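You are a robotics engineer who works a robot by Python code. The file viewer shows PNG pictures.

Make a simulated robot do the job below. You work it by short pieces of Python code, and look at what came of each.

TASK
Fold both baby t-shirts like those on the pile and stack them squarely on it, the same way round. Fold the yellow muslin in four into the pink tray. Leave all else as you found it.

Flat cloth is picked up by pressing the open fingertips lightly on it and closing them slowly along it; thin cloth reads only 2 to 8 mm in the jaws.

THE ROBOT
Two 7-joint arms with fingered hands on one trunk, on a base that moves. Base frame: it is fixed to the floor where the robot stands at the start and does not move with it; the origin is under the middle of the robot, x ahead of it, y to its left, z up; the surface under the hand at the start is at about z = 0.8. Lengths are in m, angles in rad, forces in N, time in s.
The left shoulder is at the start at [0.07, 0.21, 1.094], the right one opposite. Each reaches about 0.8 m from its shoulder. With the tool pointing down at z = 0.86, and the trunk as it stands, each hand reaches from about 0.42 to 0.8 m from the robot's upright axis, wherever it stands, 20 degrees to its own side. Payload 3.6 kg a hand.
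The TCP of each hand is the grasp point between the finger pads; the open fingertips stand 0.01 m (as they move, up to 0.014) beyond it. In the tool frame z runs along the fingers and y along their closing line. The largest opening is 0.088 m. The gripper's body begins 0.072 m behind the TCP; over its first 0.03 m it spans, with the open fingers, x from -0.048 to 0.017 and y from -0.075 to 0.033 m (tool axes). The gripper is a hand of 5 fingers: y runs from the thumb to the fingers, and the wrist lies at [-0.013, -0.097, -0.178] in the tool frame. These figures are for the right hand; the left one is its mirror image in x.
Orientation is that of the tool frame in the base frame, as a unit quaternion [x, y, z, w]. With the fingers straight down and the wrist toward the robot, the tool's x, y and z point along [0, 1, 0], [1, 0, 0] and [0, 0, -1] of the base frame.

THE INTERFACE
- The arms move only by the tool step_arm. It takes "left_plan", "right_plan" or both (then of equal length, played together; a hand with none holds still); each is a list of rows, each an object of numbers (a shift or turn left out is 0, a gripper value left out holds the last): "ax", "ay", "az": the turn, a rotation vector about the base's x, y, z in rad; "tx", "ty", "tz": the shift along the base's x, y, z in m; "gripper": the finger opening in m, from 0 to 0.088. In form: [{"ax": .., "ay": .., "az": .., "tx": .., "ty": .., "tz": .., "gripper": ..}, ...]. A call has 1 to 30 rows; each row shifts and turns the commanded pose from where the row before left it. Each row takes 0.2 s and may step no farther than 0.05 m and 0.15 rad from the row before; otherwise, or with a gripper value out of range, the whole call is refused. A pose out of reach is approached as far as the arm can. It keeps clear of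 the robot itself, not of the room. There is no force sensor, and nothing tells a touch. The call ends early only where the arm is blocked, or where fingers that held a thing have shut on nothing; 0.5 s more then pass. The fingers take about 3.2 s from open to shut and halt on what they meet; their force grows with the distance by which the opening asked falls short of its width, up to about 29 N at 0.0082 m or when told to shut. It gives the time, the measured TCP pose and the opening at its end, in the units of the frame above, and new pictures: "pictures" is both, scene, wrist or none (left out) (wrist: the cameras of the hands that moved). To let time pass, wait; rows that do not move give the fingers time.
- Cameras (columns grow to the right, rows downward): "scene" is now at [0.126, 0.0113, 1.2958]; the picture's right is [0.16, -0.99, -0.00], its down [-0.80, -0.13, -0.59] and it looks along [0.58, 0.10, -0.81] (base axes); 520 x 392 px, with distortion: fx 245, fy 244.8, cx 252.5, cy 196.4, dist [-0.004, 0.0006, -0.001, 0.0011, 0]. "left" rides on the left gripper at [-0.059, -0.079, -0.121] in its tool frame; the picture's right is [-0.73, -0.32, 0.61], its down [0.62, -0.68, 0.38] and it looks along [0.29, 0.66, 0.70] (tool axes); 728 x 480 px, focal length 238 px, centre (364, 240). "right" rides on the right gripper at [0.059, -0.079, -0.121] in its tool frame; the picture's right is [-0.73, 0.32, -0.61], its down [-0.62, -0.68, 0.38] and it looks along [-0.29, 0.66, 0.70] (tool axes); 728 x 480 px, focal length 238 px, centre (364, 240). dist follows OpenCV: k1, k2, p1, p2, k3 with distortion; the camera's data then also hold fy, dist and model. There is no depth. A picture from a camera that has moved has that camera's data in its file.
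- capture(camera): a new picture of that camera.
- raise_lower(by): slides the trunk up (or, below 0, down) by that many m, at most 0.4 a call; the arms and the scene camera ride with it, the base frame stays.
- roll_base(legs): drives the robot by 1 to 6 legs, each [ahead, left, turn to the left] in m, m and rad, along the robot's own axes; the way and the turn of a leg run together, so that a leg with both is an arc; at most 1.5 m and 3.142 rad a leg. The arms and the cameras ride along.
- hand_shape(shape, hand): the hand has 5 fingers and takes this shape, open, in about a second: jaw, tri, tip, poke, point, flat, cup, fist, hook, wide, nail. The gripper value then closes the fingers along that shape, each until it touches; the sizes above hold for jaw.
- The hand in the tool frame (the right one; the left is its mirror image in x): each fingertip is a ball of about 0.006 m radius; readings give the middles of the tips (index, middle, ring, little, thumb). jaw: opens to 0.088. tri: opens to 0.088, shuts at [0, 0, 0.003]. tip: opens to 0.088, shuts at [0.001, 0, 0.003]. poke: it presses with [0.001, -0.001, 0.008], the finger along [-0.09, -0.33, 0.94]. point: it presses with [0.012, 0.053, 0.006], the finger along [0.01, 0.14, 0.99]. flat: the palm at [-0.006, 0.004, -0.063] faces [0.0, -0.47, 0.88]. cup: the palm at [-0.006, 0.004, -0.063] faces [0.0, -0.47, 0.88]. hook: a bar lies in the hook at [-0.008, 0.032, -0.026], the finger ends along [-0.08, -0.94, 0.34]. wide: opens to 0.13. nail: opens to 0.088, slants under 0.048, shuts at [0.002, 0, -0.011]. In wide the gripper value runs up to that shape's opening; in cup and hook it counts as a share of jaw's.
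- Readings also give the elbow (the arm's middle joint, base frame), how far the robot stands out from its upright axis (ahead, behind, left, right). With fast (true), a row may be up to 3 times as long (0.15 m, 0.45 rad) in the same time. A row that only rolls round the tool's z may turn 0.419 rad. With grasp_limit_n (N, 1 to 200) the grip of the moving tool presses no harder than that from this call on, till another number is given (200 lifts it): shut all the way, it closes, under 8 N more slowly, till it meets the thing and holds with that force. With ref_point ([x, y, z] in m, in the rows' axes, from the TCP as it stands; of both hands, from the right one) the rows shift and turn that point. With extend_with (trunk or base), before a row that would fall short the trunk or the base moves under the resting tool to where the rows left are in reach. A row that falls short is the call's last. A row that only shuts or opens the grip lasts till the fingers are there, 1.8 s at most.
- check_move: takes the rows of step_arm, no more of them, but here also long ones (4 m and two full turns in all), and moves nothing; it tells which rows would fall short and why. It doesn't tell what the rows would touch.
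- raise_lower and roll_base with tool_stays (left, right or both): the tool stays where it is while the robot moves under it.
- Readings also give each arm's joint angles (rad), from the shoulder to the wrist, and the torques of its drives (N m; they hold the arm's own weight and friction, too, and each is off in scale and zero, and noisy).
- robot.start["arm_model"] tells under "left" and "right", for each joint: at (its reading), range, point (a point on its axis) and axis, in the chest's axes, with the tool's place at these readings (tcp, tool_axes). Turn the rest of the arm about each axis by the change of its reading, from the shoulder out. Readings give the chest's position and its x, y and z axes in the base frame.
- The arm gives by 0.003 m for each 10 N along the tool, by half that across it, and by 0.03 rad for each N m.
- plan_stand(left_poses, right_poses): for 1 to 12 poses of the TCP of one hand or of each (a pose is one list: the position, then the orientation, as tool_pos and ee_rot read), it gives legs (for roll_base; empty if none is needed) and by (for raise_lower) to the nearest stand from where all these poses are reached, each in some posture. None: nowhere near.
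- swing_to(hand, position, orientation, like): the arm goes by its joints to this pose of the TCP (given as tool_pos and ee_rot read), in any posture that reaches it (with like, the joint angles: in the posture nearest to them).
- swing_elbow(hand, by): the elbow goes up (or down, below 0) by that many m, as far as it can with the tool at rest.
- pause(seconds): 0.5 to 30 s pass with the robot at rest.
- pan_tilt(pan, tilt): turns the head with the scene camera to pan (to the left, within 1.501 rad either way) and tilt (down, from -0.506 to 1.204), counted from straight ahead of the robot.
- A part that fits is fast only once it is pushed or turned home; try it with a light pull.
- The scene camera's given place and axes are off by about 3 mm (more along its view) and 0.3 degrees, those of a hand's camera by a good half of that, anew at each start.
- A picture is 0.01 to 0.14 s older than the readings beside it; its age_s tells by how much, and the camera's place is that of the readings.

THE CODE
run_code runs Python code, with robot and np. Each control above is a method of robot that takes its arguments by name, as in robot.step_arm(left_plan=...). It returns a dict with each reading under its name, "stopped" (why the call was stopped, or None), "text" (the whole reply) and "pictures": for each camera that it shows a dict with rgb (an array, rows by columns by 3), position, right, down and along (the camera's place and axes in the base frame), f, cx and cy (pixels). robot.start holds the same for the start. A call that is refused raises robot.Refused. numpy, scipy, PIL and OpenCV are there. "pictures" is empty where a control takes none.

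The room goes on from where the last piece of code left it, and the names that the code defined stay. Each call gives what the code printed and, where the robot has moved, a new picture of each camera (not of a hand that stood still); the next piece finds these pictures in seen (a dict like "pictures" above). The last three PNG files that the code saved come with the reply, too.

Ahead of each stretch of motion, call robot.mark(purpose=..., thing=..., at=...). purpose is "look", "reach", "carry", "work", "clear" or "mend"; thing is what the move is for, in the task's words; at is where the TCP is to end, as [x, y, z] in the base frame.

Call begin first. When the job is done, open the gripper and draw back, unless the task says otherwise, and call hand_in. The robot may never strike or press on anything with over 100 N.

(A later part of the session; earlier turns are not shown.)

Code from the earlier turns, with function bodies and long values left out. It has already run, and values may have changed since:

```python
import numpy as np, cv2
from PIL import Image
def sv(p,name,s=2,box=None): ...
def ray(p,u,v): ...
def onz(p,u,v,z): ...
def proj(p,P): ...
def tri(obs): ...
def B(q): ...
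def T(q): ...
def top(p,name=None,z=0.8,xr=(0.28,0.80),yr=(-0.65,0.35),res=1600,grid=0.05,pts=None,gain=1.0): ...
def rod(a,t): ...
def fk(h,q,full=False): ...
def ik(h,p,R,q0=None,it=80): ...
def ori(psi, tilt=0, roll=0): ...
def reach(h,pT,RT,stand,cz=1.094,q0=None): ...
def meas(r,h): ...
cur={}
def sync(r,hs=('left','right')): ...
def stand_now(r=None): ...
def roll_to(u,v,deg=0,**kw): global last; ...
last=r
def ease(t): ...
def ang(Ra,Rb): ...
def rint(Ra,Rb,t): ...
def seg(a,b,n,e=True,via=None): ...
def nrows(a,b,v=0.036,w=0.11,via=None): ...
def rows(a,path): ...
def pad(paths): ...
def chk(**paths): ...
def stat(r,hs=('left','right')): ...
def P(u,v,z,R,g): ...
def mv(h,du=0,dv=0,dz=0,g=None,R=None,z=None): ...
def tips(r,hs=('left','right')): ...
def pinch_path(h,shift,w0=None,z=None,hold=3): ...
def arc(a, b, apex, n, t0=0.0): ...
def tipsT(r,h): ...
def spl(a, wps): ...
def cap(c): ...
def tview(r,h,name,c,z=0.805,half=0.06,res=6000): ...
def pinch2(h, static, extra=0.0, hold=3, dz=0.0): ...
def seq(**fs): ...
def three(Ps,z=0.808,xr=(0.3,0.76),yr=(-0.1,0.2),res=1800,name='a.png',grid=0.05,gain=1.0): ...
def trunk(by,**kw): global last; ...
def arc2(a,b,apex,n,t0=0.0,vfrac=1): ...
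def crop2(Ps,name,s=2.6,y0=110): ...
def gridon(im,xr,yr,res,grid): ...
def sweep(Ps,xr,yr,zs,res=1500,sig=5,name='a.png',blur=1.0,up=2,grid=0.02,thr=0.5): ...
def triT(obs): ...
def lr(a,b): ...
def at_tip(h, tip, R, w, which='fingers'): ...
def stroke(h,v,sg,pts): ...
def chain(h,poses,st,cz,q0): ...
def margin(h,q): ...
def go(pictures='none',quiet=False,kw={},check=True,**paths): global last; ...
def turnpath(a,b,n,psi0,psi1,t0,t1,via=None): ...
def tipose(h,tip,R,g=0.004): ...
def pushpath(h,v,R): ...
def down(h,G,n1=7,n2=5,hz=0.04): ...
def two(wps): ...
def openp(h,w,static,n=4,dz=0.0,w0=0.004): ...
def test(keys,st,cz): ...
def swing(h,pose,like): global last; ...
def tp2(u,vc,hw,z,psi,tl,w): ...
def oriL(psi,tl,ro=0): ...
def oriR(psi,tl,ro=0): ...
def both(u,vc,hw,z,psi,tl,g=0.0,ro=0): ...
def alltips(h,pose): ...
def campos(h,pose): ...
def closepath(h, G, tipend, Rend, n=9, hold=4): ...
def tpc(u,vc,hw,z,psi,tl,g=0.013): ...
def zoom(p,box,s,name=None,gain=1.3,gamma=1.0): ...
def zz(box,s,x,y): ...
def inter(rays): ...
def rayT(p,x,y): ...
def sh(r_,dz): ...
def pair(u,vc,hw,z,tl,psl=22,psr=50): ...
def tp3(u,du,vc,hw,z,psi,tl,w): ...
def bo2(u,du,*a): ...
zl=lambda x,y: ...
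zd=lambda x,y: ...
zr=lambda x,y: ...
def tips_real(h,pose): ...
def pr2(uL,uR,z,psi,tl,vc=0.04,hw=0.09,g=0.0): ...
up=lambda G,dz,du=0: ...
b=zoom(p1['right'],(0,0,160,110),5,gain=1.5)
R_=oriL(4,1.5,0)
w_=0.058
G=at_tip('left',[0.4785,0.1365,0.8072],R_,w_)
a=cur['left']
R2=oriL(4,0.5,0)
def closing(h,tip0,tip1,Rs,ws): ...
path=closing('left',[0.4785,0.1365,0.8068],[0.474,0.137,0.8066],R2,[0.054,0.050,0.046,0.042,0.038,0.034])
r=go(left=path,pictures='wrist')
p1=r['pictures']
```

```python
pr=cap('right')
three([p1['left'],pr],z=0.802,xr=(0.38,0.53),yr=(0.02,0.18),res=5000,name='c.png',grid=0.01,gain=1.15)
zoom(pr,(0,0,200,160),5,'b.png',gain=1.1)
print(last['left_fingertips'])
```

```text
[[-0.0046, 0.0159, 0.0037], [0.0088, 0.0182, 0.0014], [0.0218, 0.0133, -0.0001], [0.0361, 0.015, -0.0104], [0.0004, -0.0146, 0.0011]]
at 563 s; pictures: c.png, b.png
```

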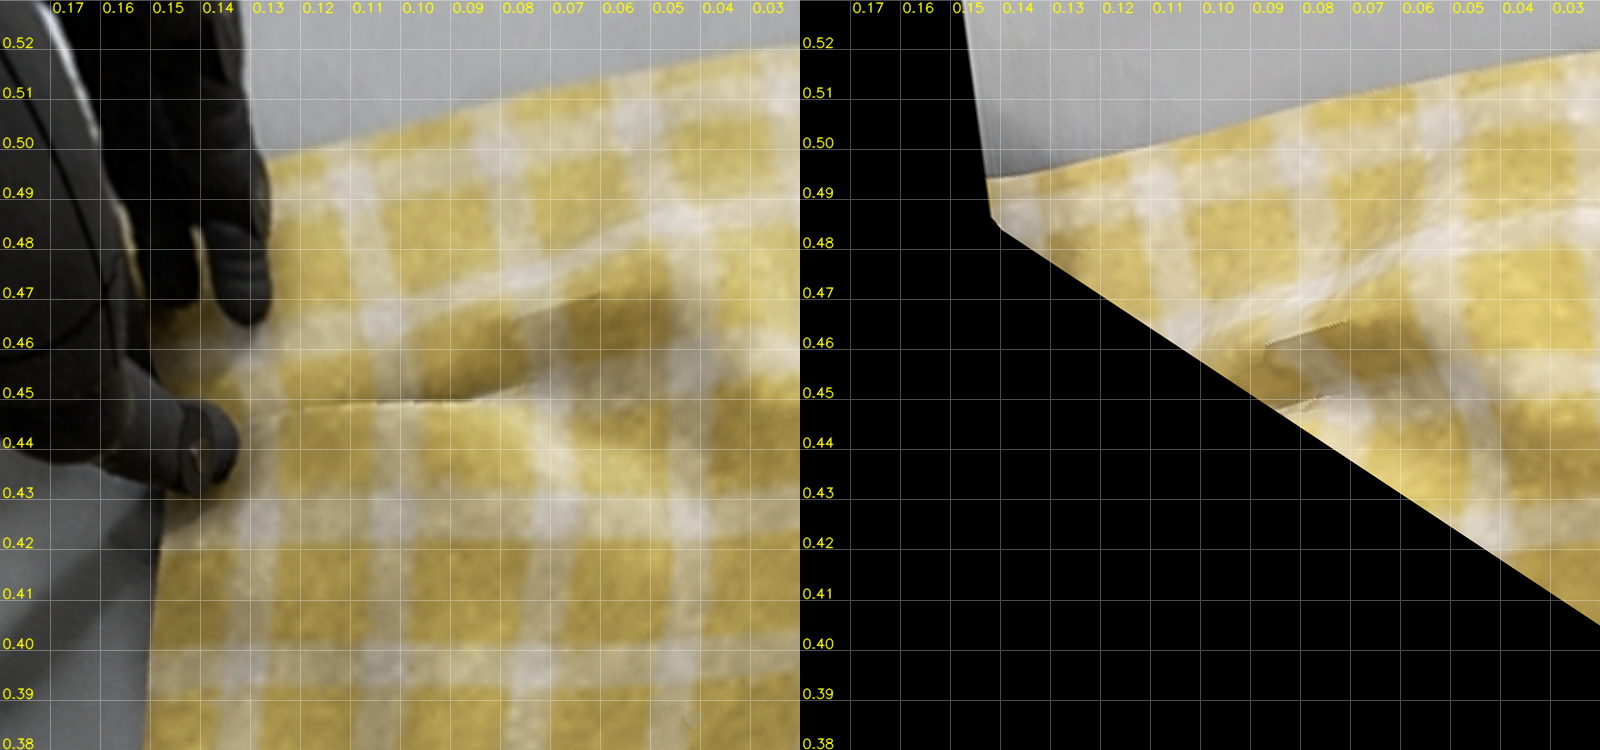

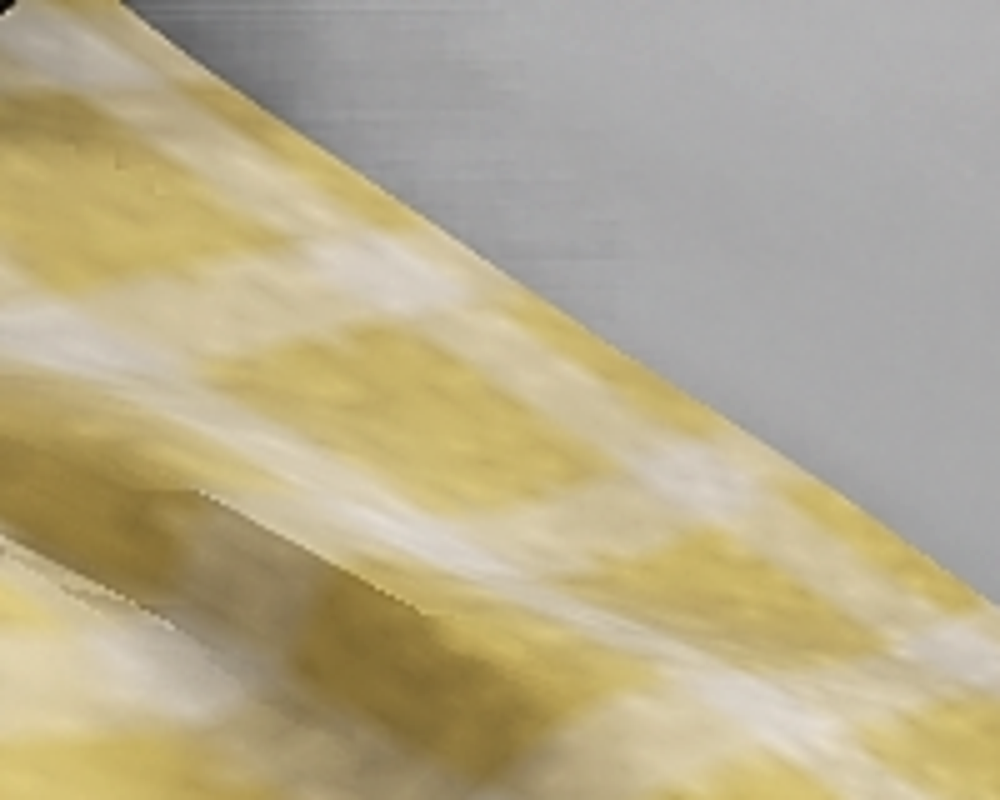

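```python
path=closing('left',[0.472,0.137,0.8064],[0.468,0.137,0.8064],oriL(4,1.5,0),[0.027,0.022,0.017,0.013,0.0,0.0])
path+=[path[-1]]*4
r=go(left=path,pictures='wrist'); p1=r['pictures']; print(tipsT(r,'left').tolist())
zoom(p1['left'],(280,180,560,440),4,'a.png',gain=1.2)
```

```text
left p [0.4577 0.136  0.8104] err mm [-0.1  0.3  1.3] ang 0.005 w 0.0 tq [10.48, 2.37, 4.6, 2.59, -0.39, -0.08, 0.06]
[[0.4625, 0.1303, 0.8065], [0.4593, 0.1452, 0.8072], [0.458, 0.1594, 0.8098], [0.4598, 0.1712, 0.8205], [0.459, 0.1367, 0.809]]
at 565 s; pictures: scene, left, a.png
```

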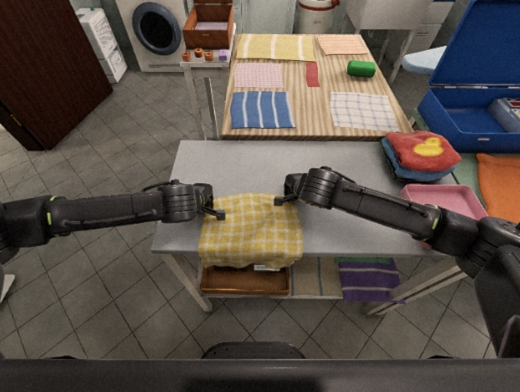

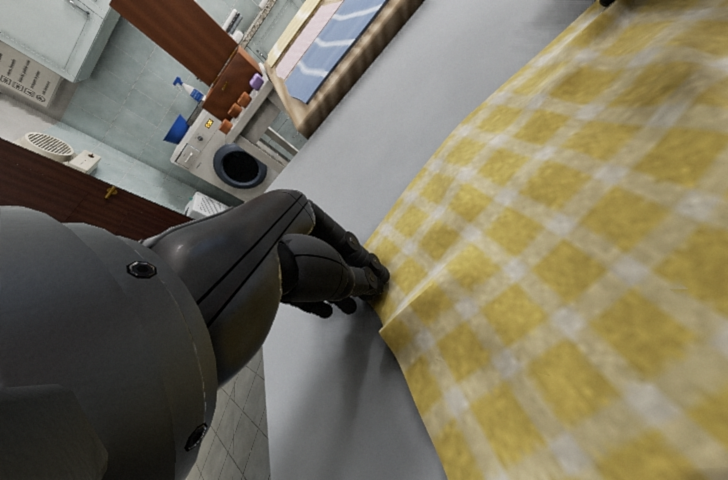

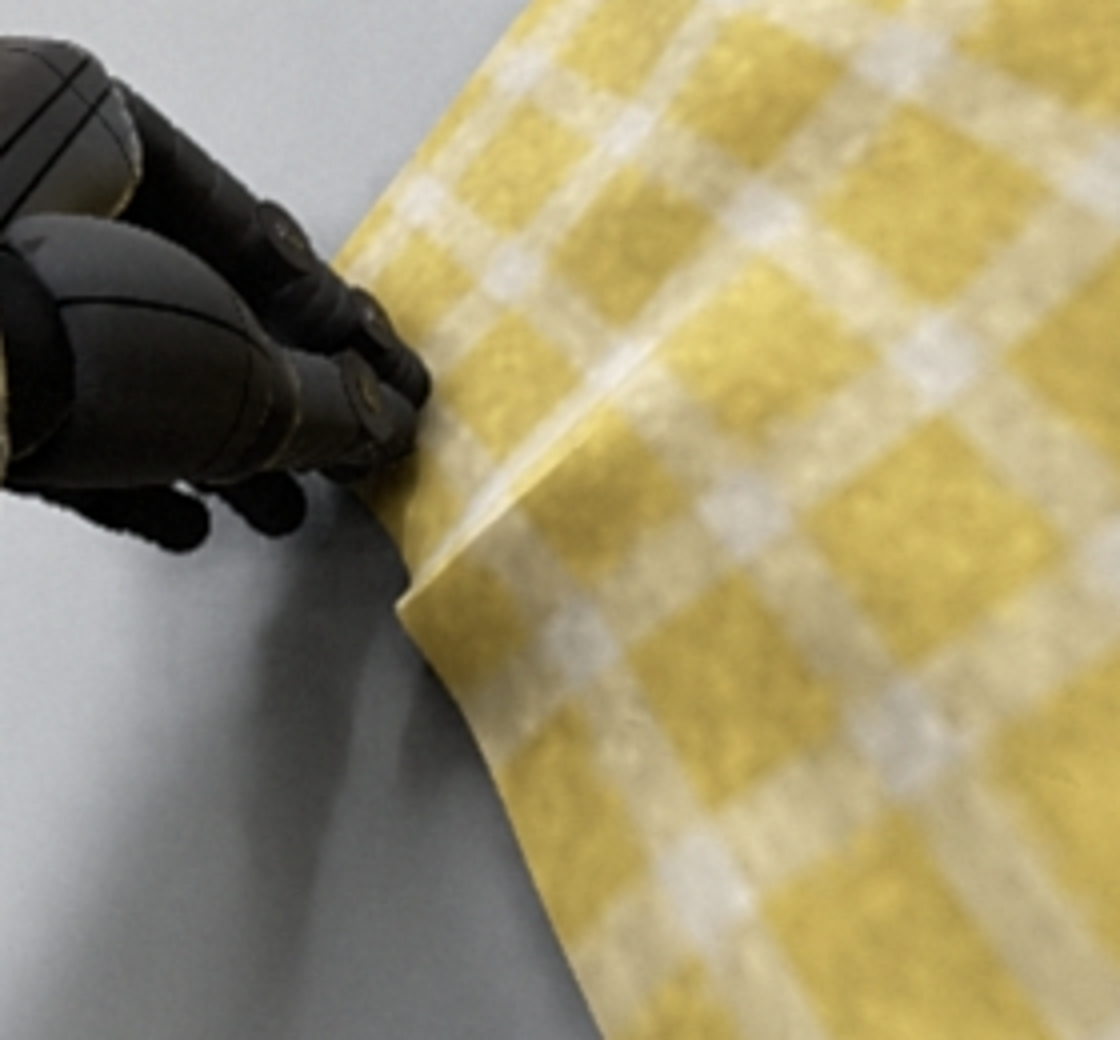

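```python
a=cur['right']; E=(a[0]+[0.004,0.002,0.022],oriR(12,4,0),0.0)
robot.mark(purpose='work',thing='yellow muslin',at=B(E[0]).tolist())
r=go(right=seg(a,E,4),pictures='both'); p1=r['pictures']; pl=cap('left'); print(last['right_fingertips'])
three([pl,p1['right']],z=0.802,xr=(0.36,0.55),yr=(-0.13,0.18),res=2700,name='c.png',grid=0.02,gain=1.15)
zoom(p1['right'],(208,160,468,400),4,'a.png',gain=1.2)
```

```text
STOPPED stopped in row 2 (left hand): the held thing left the tool; the commanded pose is now the measured one
right p [ 0.4944 -0.0837  0.8147] err mm [ -3.2  -2.1 -18.3] ang 0.089 w 0.0046 tq [12.29, 1.39, 6.38, 3.64, -0.3, 0.21, 0.03]
Traceback (most recent call last):
  File "code184", line 4, in <module>
    r=go(right=seg(a,E,4),pictures='both'); p1=r['pictures']; pl=cap('left'); print(last['right_fingertips'])
  File "code49", line 22, in go
    print('STOPPED',r['stopped']); stat(r,paths.keys()); sync(r,paths.keys()); raise RuntimeError('stopped: '+r['text'][:300])
                                                                               ^^^^^^^^^^^^^^^^^^^^^^^^^^^^^^^^^^^^^^^^^^^^^^^
RuntimeError: stopped: time: 566.6
left_tool_pos: [0.4083, 0.248, 0.8103]
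left_ee_rot: [0.639, 0.769, 0.009, 0.01]
left_grip_width: 0.0
left_shape: jaw
left_fingertips: [[-0.0076, 0.0039, 0.0038], [0.0093, 0.0008, 0.0032], [0.0233, -0.0014, 0.0005], [0.0352, -0.0002, -0.0102], [0.0008, 0.0012, 0.0014]]
left_joint angles:
at 567 s; pictures: scene, right
```

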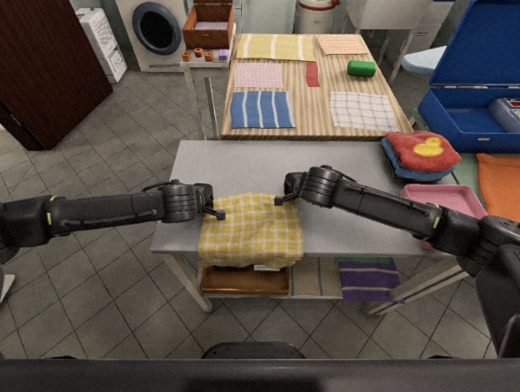

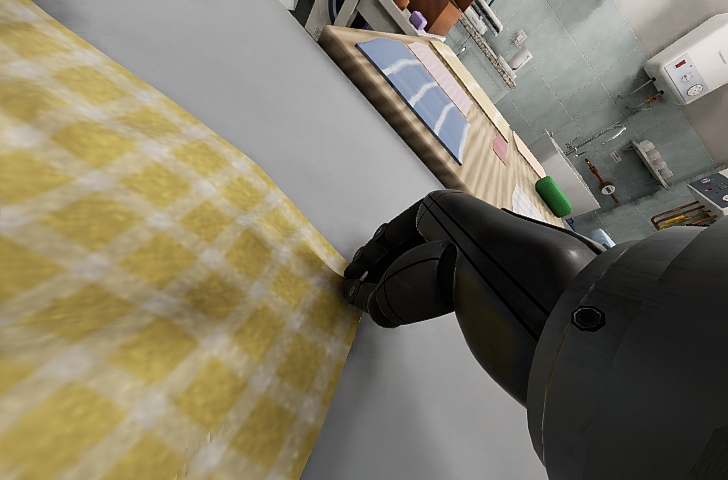

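```python
aL,aR=cur['left'],cur['right']; print(aL[0],aL[2],aR[0],aR[2])
EL=(np.array([aL[0][0]+0.078,aL[0][1]+0.002,0.8092]),aL[1],0.0); ER=(np.array([aR[0][0]+0.046,aR[0][1],0.8145]),aR[1],0.0)
robot.mark(purpose='work',thing='yellow muslin',at=B(EL[0]).tolist())
pl_=seg((np.array([aL[0][0],aL[0][1],0.8092]),aL[1],0.0),EL,12); pr_=[ (aR[0],aR[1],0.0)]*3+seg(aR,ER,9)
r=go(left=pl_,right=pr_,pictures='both'); p1=r['pictures']; print(tipsT(r,'left').tolist())
three([p1['scene'],p1['left'],p1['right']],z=0.802,xr=(0.26,0.62),yr=(-0.16,0.22),res=1500,name='c.png',grid=0.05,gain=1.15)
```

```text
[0.45780993 0.13570768 0.8091372 ] 0.0 [ 0.49436    -0.08370569  0.8147    ] 0.0
left p [0.5359 0.1378 0.811 ] err mm [0.1 0.1 1.8] ang 0.005 w 0.0 tq [12.66, 1.66, 5.82, 2.26, -0.46, 0.06, 0.09]
right p [ 0.5403 -0.084   0.8147] err mm [-0.1 -0.3  0.2] ang 0.000 w 0.0046 tq [13.53, 0.16, 6.58, 3.02, -0.26, 0.4, 0.0]
[[0.5394, 0.1299, 0.8073], [0.5375, 0.147, 0.8078], [0.5362, 0.1611, 0.8104], [0.538, 0.173, 0.8211], [0.5372, 0.1385, 0.8096]]
at 571 s; pictures: scene, right, left, c.png
```

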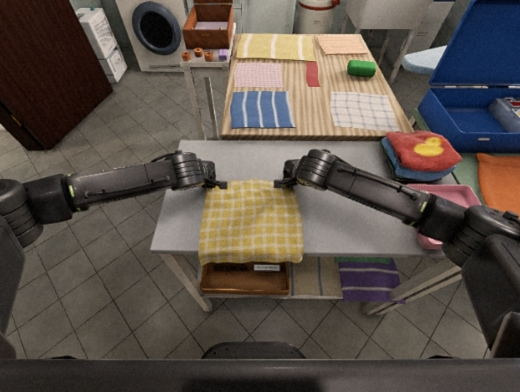

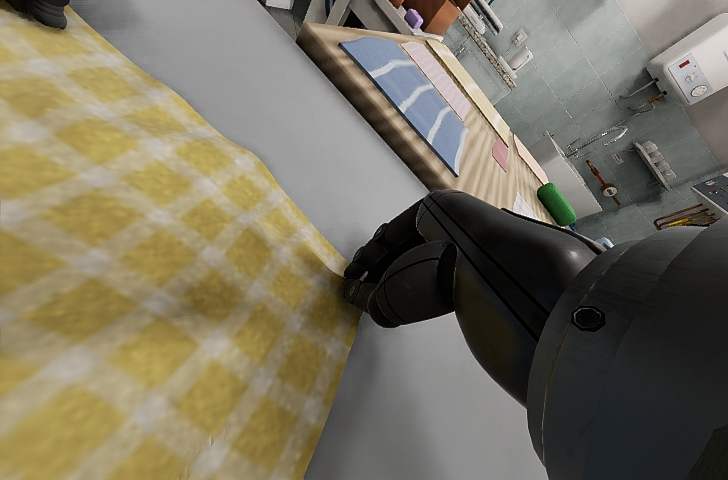

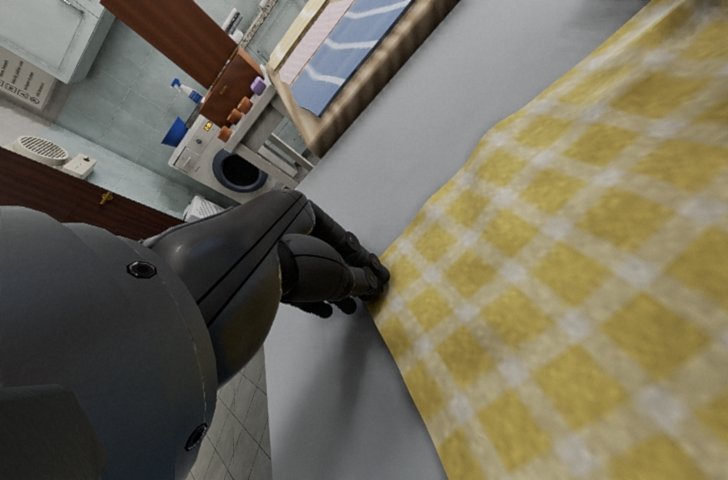

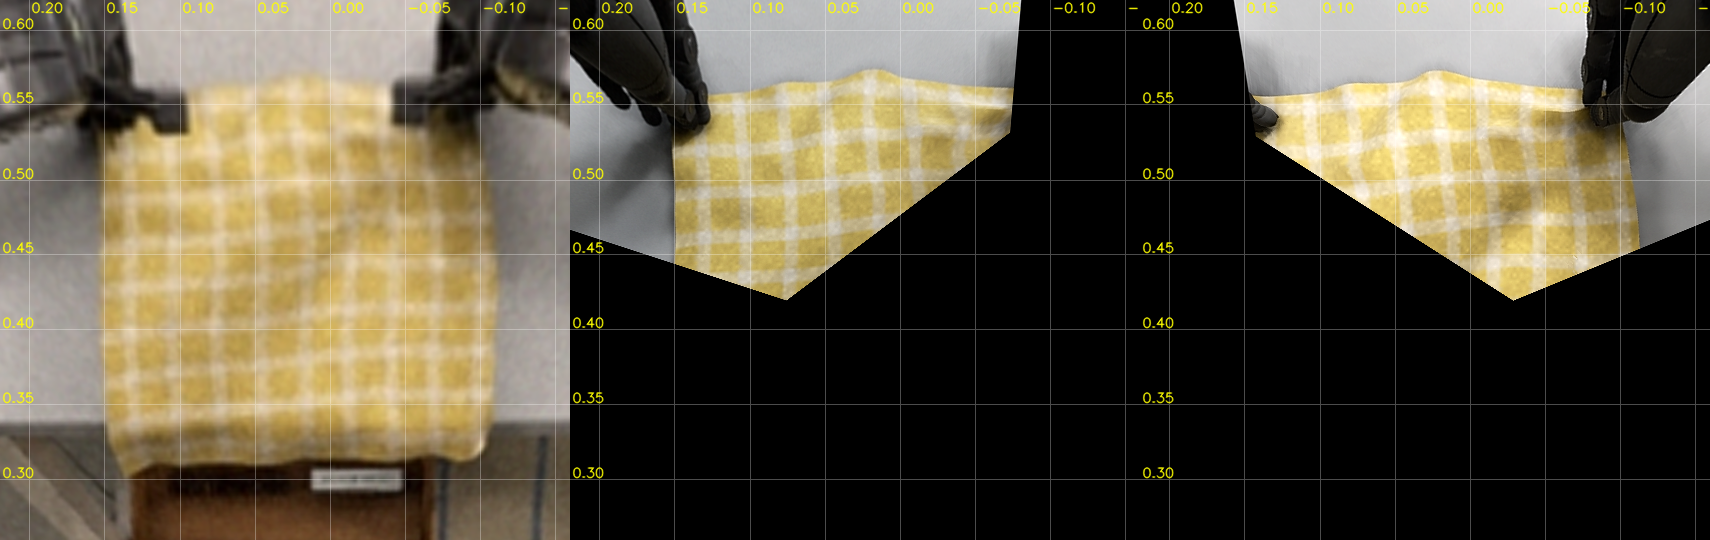

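```python
zoom(p1['scene'],(185,215,320,285),9,'a.png',gain=1.15)
top(p1['scene'],'b.png',z=0.802,xr=(0.27,0.42),yr=(-0.15,0.20),res=4000,grid=0.02,gain=1.15)
print(T(p1['scene']['position']))
```

```text
[0.10127466 0.01081312 1.366     ]
at 571 s; pictures: a.png, b.png
```

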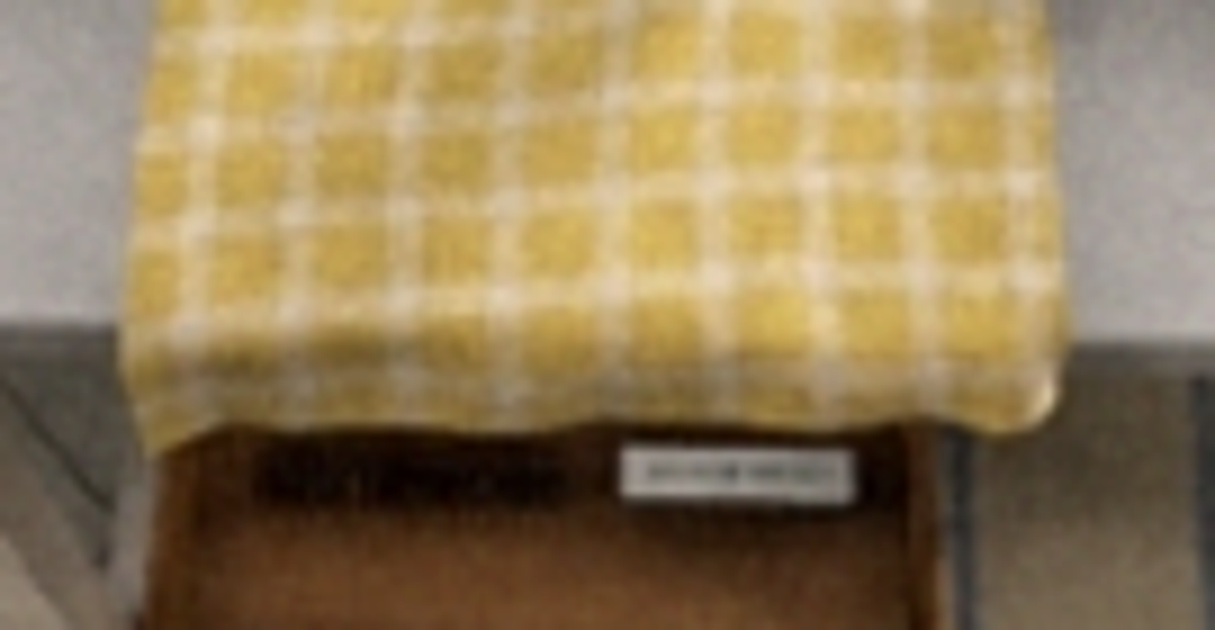

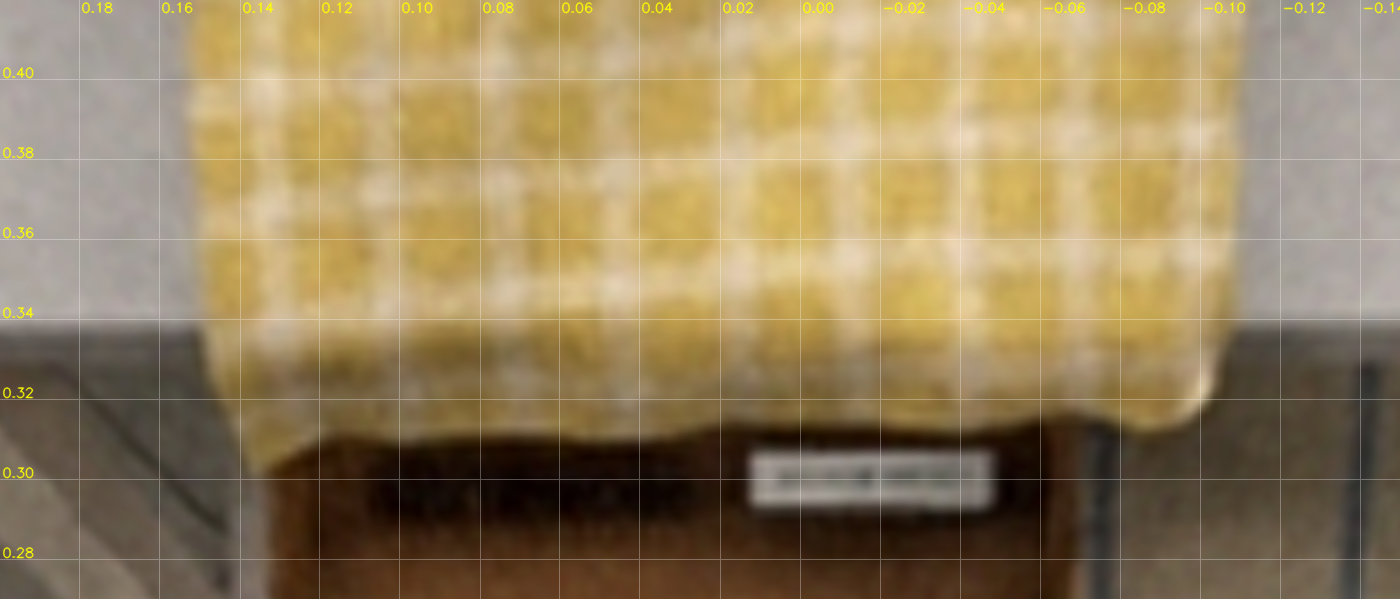

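```python
aL,aR=cur['left'],cur['right']
EL=(aL[0]+[0.033,0.001,0],aL[1],0.0); ER=(aR[0]+[0.011,0,-0.001],aR[1],0.0)
r=go(left=seg(aL,EL,6),right=seg(aR,ER,6),pictures='both'); p1=r['pictures']; print(tipsT(r,'left').tolist())
three([p1['scene'],p1['left'],p1['right']],z=0.802,xr=(0.26,0.62),yr=(-0.16,0.22),res=1500,name='c.png',grid=0.05,gain=1.15)
top(p1['scene'],'b.png',z=0.802,xr=(0.27,0.42),yr=(-0.15,0.20),res=4000,grid=0.02,gain=1.15)
```

```text
left p [0.569  0.1386 0.8105] err mm [ 0.2 -0.1  1.3] ang 0.006 w 0.0 tq [14.34, 0.79, 5.79, 1.72, -0.46, 0.15, 0.07]
right p [ 0.5512 -0.0834  0.8134] err mm [-0.2  0.3 -0.1] ang 0.003 w 0.0046 tq [13.89, -0.06, 6.85, 3.1, -0.24, 0.24, 0.0]
[[0.5725, 0.1307, 0.8068], [0.5698, 0.1475, 0.8077], [0.5693, 0.162, 0.8098], [0.5711, 0.1738, 0.8205], [0.5703, 0.1393, 0.8091]]
at 575 s; pictures: scene, right, left, c.png, b.png
```

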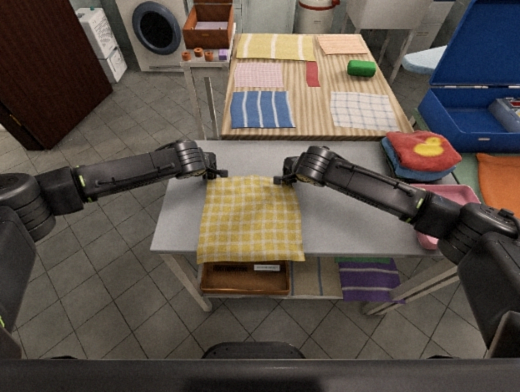

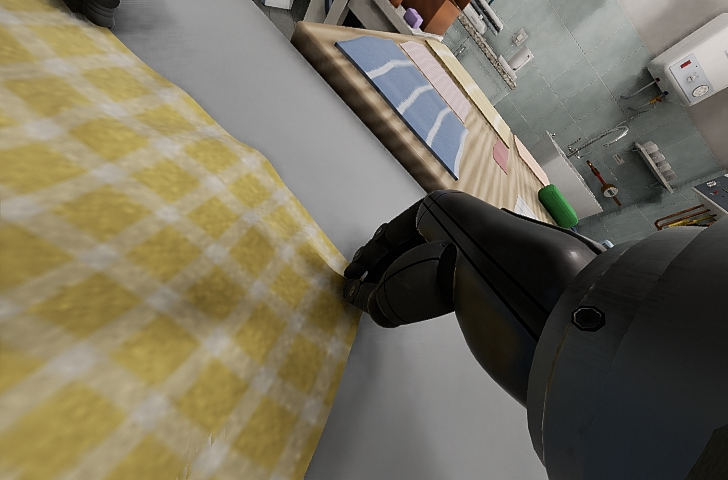

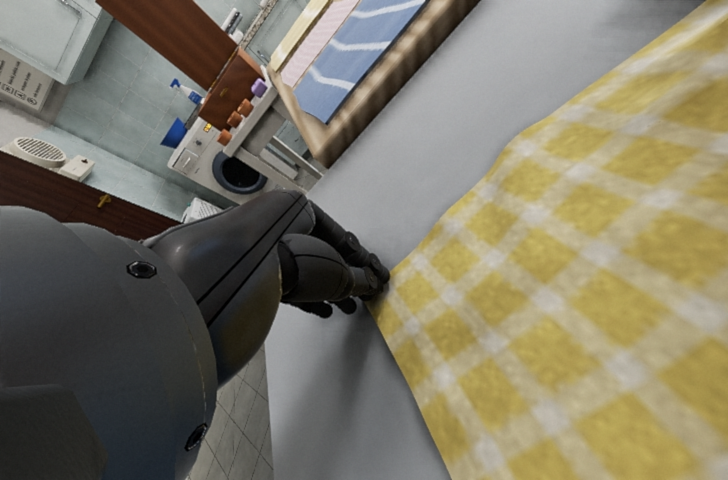

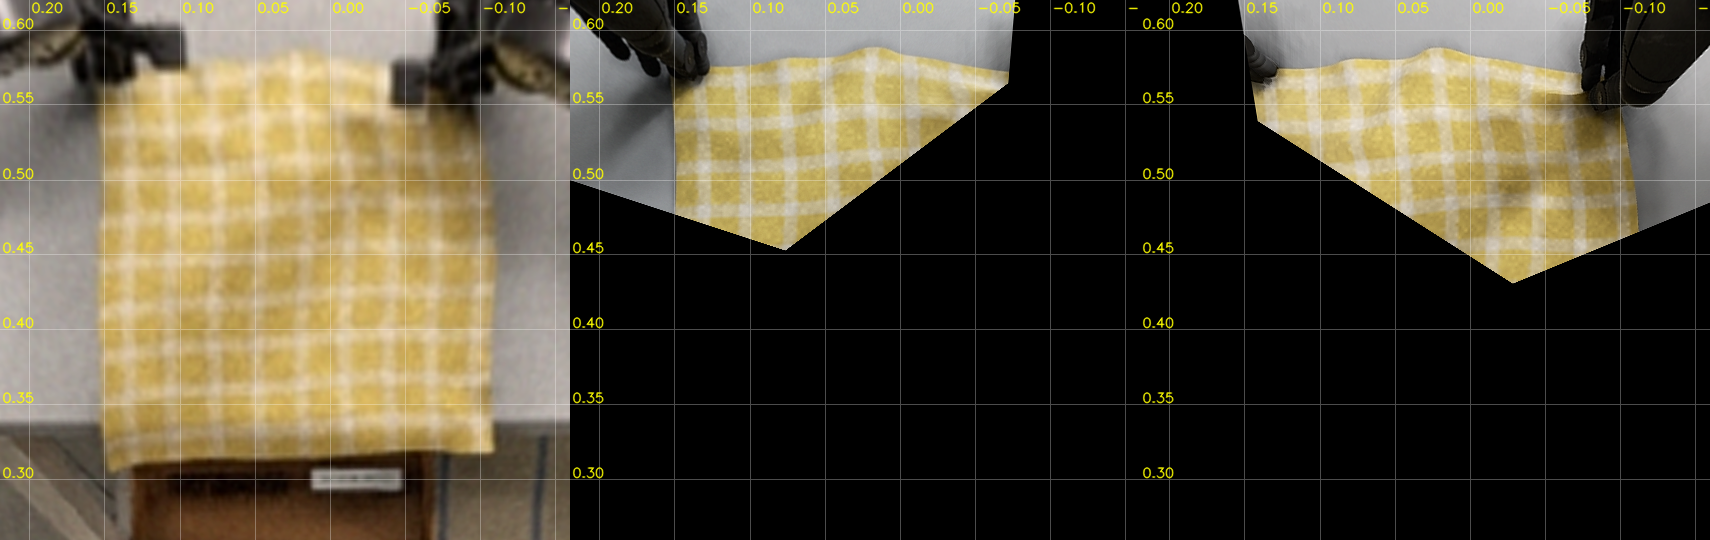

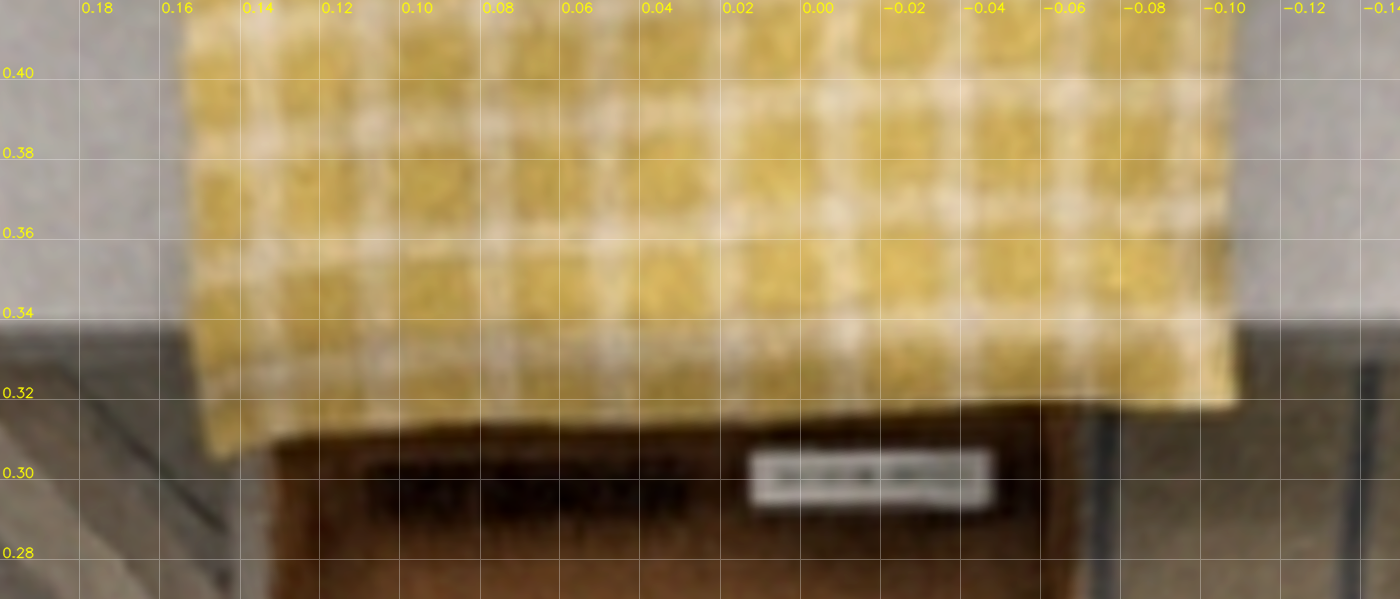

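```python
def th(h,u,v,z,psi,tl,w,ro=0):
    return at_tip(h,[u,v,z],oriL(psi,tl,ro) if h=='left' else oriR(psi,tl,ro),w,'thumb')
for psi,tl in ((30,25),(35,28),(25,25)):
    L0=th('left',0.290,0.152,0.778,psi,tl,0.062); R0_=th('right',0.300,-0.106,0.783,psi,tl,0.062)
    L1=th('left',0.318,0.136,0.782,psi,tl,0.056); R1=th('right',0.324,-0.093,0.785,psi,tl,0.056)
    print(psi,tl,tips_real('left',L0)[[0,1,4]].tolist(),tips_real('left',L1)[[0,1,4]].tolist())
    pp=two([((up(L0,0.06),up(R0_,0.06)),10),((L0,R0_),3),((L1,R1),3)])
    c=robot.check_move(left_plan=rows(cur['left'],pp['left']),right_plan=rows(cur['right'],pp['right'])); print(c['text'][:500])
```

```text
30 25 [[0.3464, 0.1142, 0.8071], [0.3527, 0.1259, 0.8089], [0.2908, 0.1524, 0.7769]] [[0.3697, 0.1009, 0.8085], [0.376, 0.1127, 0.8103], [0.3188, 0.1364, 0.7809]]
left hand would fall short: row 8, 9 (row 8: joint 4 at its end (1 is at the shoulder); short by 0.008 m and 0.035 rad; another posture of the arm reaches the last pose; with extend_with the robot looks for a place from which the rows are in reach)
right hand would fall short: row 8, 9 (row 8: joint 4 at its end (1 is at the shoulder); short by 0.007 m and 0.017 rad; another posture of the arm reaches the last pose; with extend_with the robot looks for a place from which the rows are in reach)
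l
35 28 [[0.3416, 0.1104, 0.8106], [0.3488, 0.1215, 0.8123], [0.2909, 0.1523, 0.7769]] [[0.3653, 0.0974, 0.8118], [0.3725, 0.1086, 0.8135], [0.3189, 0.1363, 0.7809]]
right hand would fall short: row 8 (row 8: joint 4 at its end (1 is at the shoulder); short by 0.004 m and 0.017 rad; another posture of the arm reaches the last pose; with extend_with the robot looks for a place from which the rows are in reach)
left fingertips at the last pose, as now bent (base frame): [[0.303, 0.194, 0.799], [0.305, 0.21, 0.798], [0.308, 0.224, 0.799], [0.309, 0.237, 0.81], [0.303, 0.203, 0.8]]
right fingertips at the last pose, as now bent (base frame): [[0.358, 0.025, 0.80
25 25 [[0.3495, 0.1193, 0.8071], [0.3548, 0.1315, 0.8089], [0.2908, 0.1525, 0.7769]] [[0.3726, 0.1056, 0.8085], [0.3778, 0.1178, 0.8103], [0.3188, 0.1365, 0.7809]]
left hand would fall short: row 8, 9 (row 8: joint 4 at its end (1 is at the shoulder); short by 0.012 m and 0.052 rad; another posture of the arm reaches the last pose; with extend_with the robot looks for a place from which the rows are in reach)
right hand would fall short: row 8, 9 (row 8: joint 4 at its end (1 is at the shoulder); short by 0.009 m and 0.035 rad; another posture of the arm reaches the last pose; with extend_with the robot looks for a place from which the rows are in reach)
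l
at 578 s; pictures: scene
```

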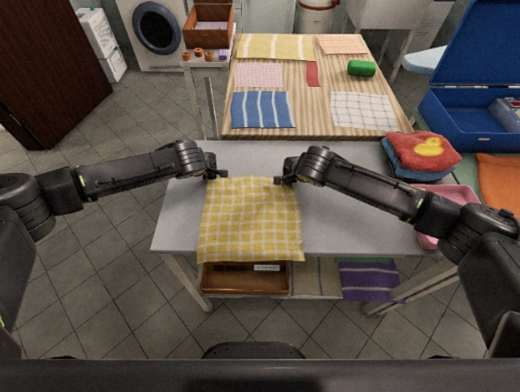

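```python
aL,aR=cur['left'],cur['right']
HL=th('left',0.296,0.152,0.828,35,12,0.058); HR=th('right',0.300,-0.108,0.828,35,12,0.058)
robot.mark(purpose='reach',thing='yellow muslin',at=B(HR[0]).tolist())
s1=((aL[0]+[0,0,0.004],aL[1],0.0),(aR[0]+[0.004,0,0.001],aR[1],0.034))
s2=((aL[0]+[-0.005,0,0.03],aL[1],0.03),(aR[0]+[0.0,0,0.03],aR[1],0.045))
m=(P(0.45,0.138,0.858,oriL(20,6),0.058),P(0.445,-0.088,0.858,oriR(20,6),0.058))
r=go(**two([(s1,5),(s2,3),(m,5),((HL,HR),6)]),pictures='both'); p1=r['pictures']; print(r['left_joint angles'],r['right_joint angles'])
three([p1['scene'],p1['left'],p1['right']],z=0.802,xr=(0.26,0.62),yr=(-0.16,0.22),res=1500,name='c.png',grid=0.05,gain=1.15)
crop2([(p1,'left'),(p1,'right')],'a.png',y0=170)
```

```text
left p [0.3241 0.1327 0.8387] err mm [-0.   0.4  1.4] ang 0.006 w 0.0579 tq [6.27, 4.18, 3.71, 3.53, -0.34, 0.23, 0.05]
right p [ 0.3278 -0.0881  0.8378] err mm [-0.3  0.2  0.5] ang 0.004 w 0.0559 tq [7.24, 3.98, 4.85, 4.3, -0.31, 0.32, 0.02]
[0.925, 1.161, -1.696, 2.477, 0.038, -0.845, 1.169] [0.658, 1.082, -1.422, 2.48, 0.061, -0.963, 1.065]
at 583 s; pictures: scene, right, left, c.png, a.png
```

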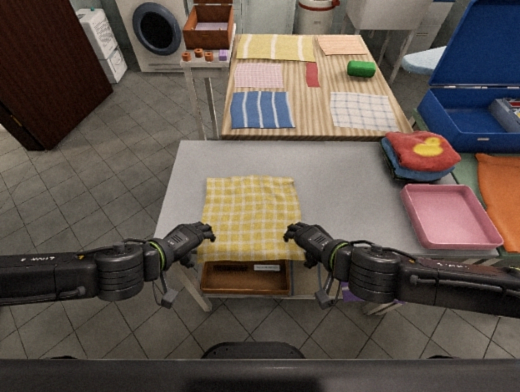

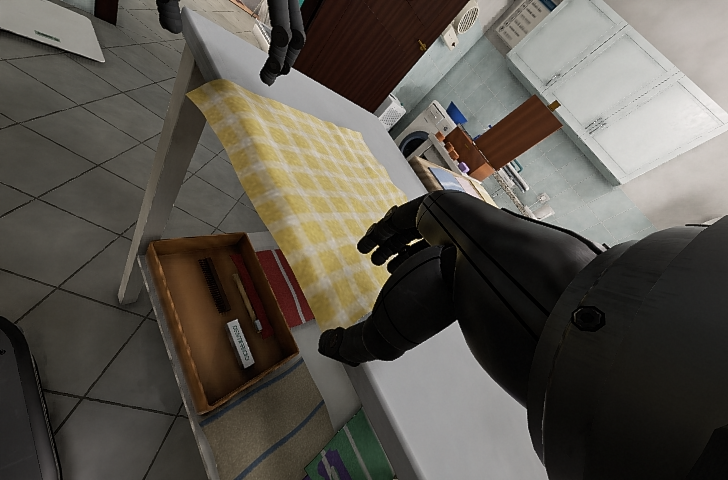

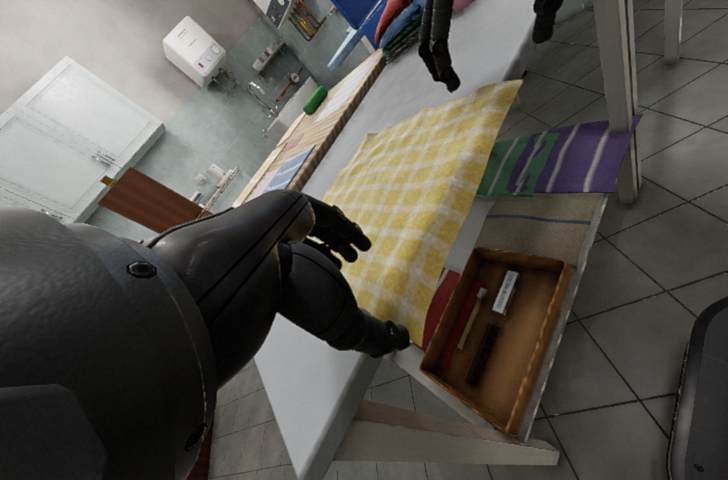

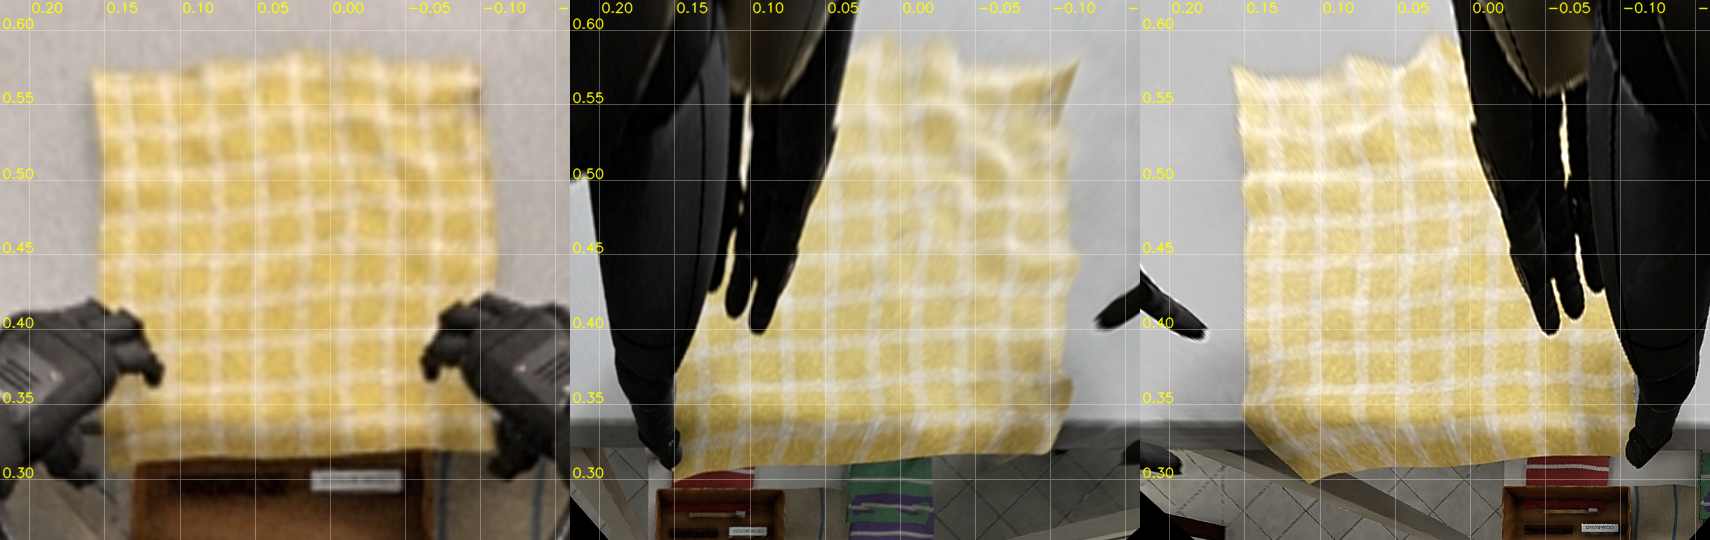

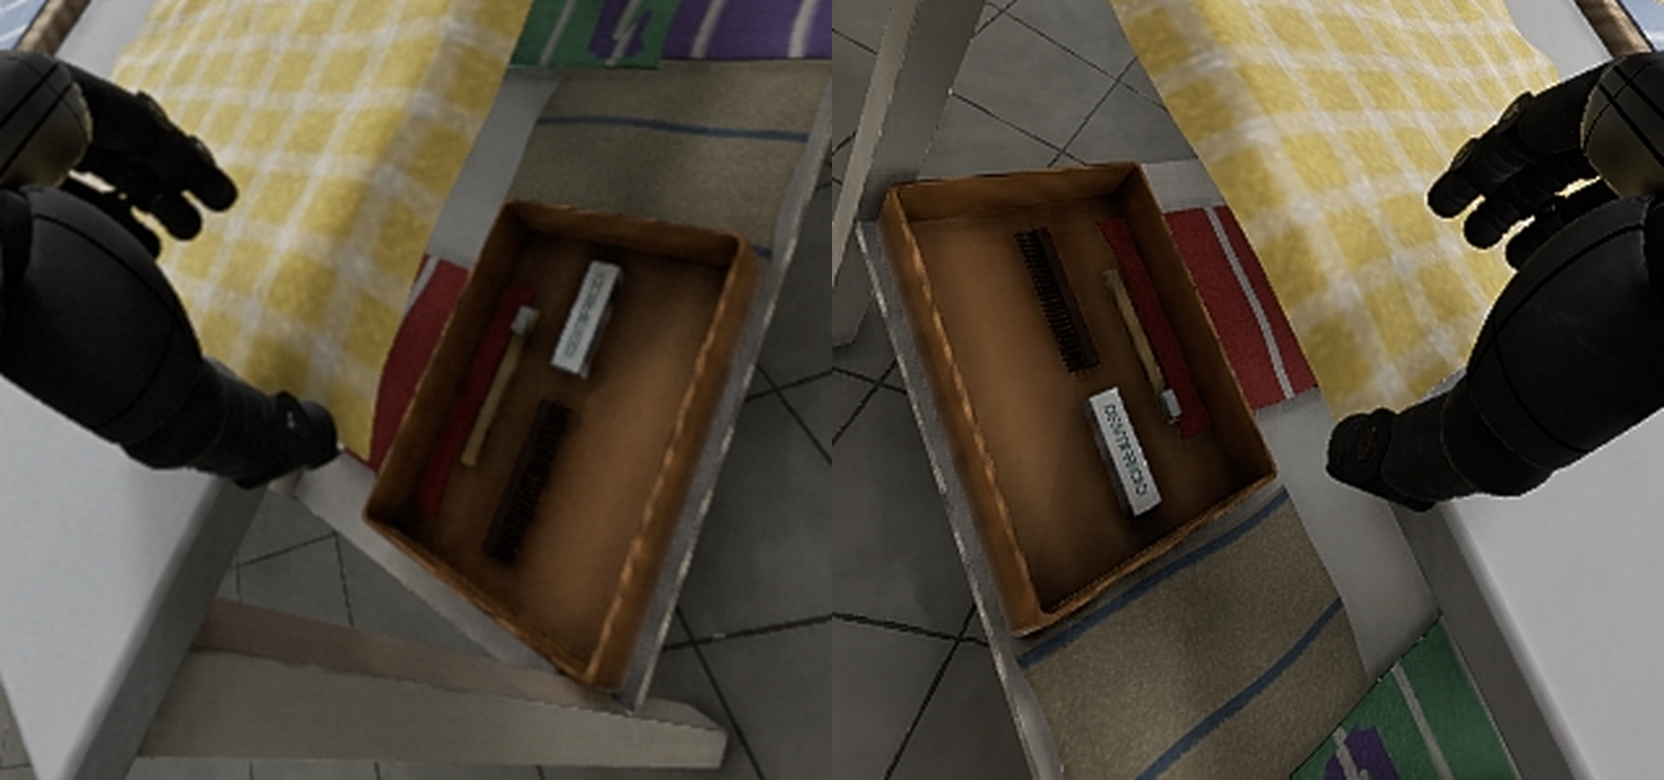

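```python
S,L,Rr=p1['scene'],p1['left'],p1['right']
print('A',triT([(L,421,346.5),(Rr,186,95)]))
print('N',triT([(L,523,80),(Rr,320.5,333)]))
sA=proj(S,B([0.305,0.147,0.802])); sN=proj(S,B([0.318,-0.109,0.802]))
print('A',triT([(L,421,346.5),(Rr,186,95),(S,*sA)]),'N',triT([(L,523,80),(S,*sN)]))
a=zoom(L,(470,50,550,130),9,gain=1.3); b=zoom(Rr,(160,50,240,130),9,gain=1.3)
Image.fromarray(np.hstack([a,b])).save('a.png')
# table front edge overlay
for nm,p in (('l',L),('r',Rr)):
    im=cv2.resize(p['rgb'],None,fx=2,fy=2,interpolation=cv2.INTER_CUBIC); im=np.clip(im*1.4,0,255).astype(np.uint8)
    for (u,z,c) in ((0.338,0.8,(255,0,0)),(0.338,0.78,(0,255,0))):
        for v in np.arange(-0.25,0.27,0.02):
            x,y=proj(p,B([u,v,z]))*2+0.5
            if 0<x<1456 and 0<y<960: cv2.circle(im,(int(x),int(y)),2,c,-1)
    for u in np.arange(0.34,0.74,0.02):
        x,y=proj(p,B([u,0.267,0.8]))*2+0.5
        if 0<x<1456 and 0<y<960: cv2.circle(im,(int(x),int(y)),2,(0,0,255),-1)
    Image.fromarray(im).save(nm+'.png')
```

```text
A (array([0.3176, 0.152 , 0.772 ]), np.float64(0.8))
N (array([ 0.3193, -0.1037,  0.7976]), np.float64(1.1))
A (array([0.3172, 0.153 , 0.7718]), np.float64(2.0)) N (array([ 0.3221, -0.1105,  0.7941]), np.float64(1.2))
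at 583 s; pictures: a.png, l.png, r.png
```

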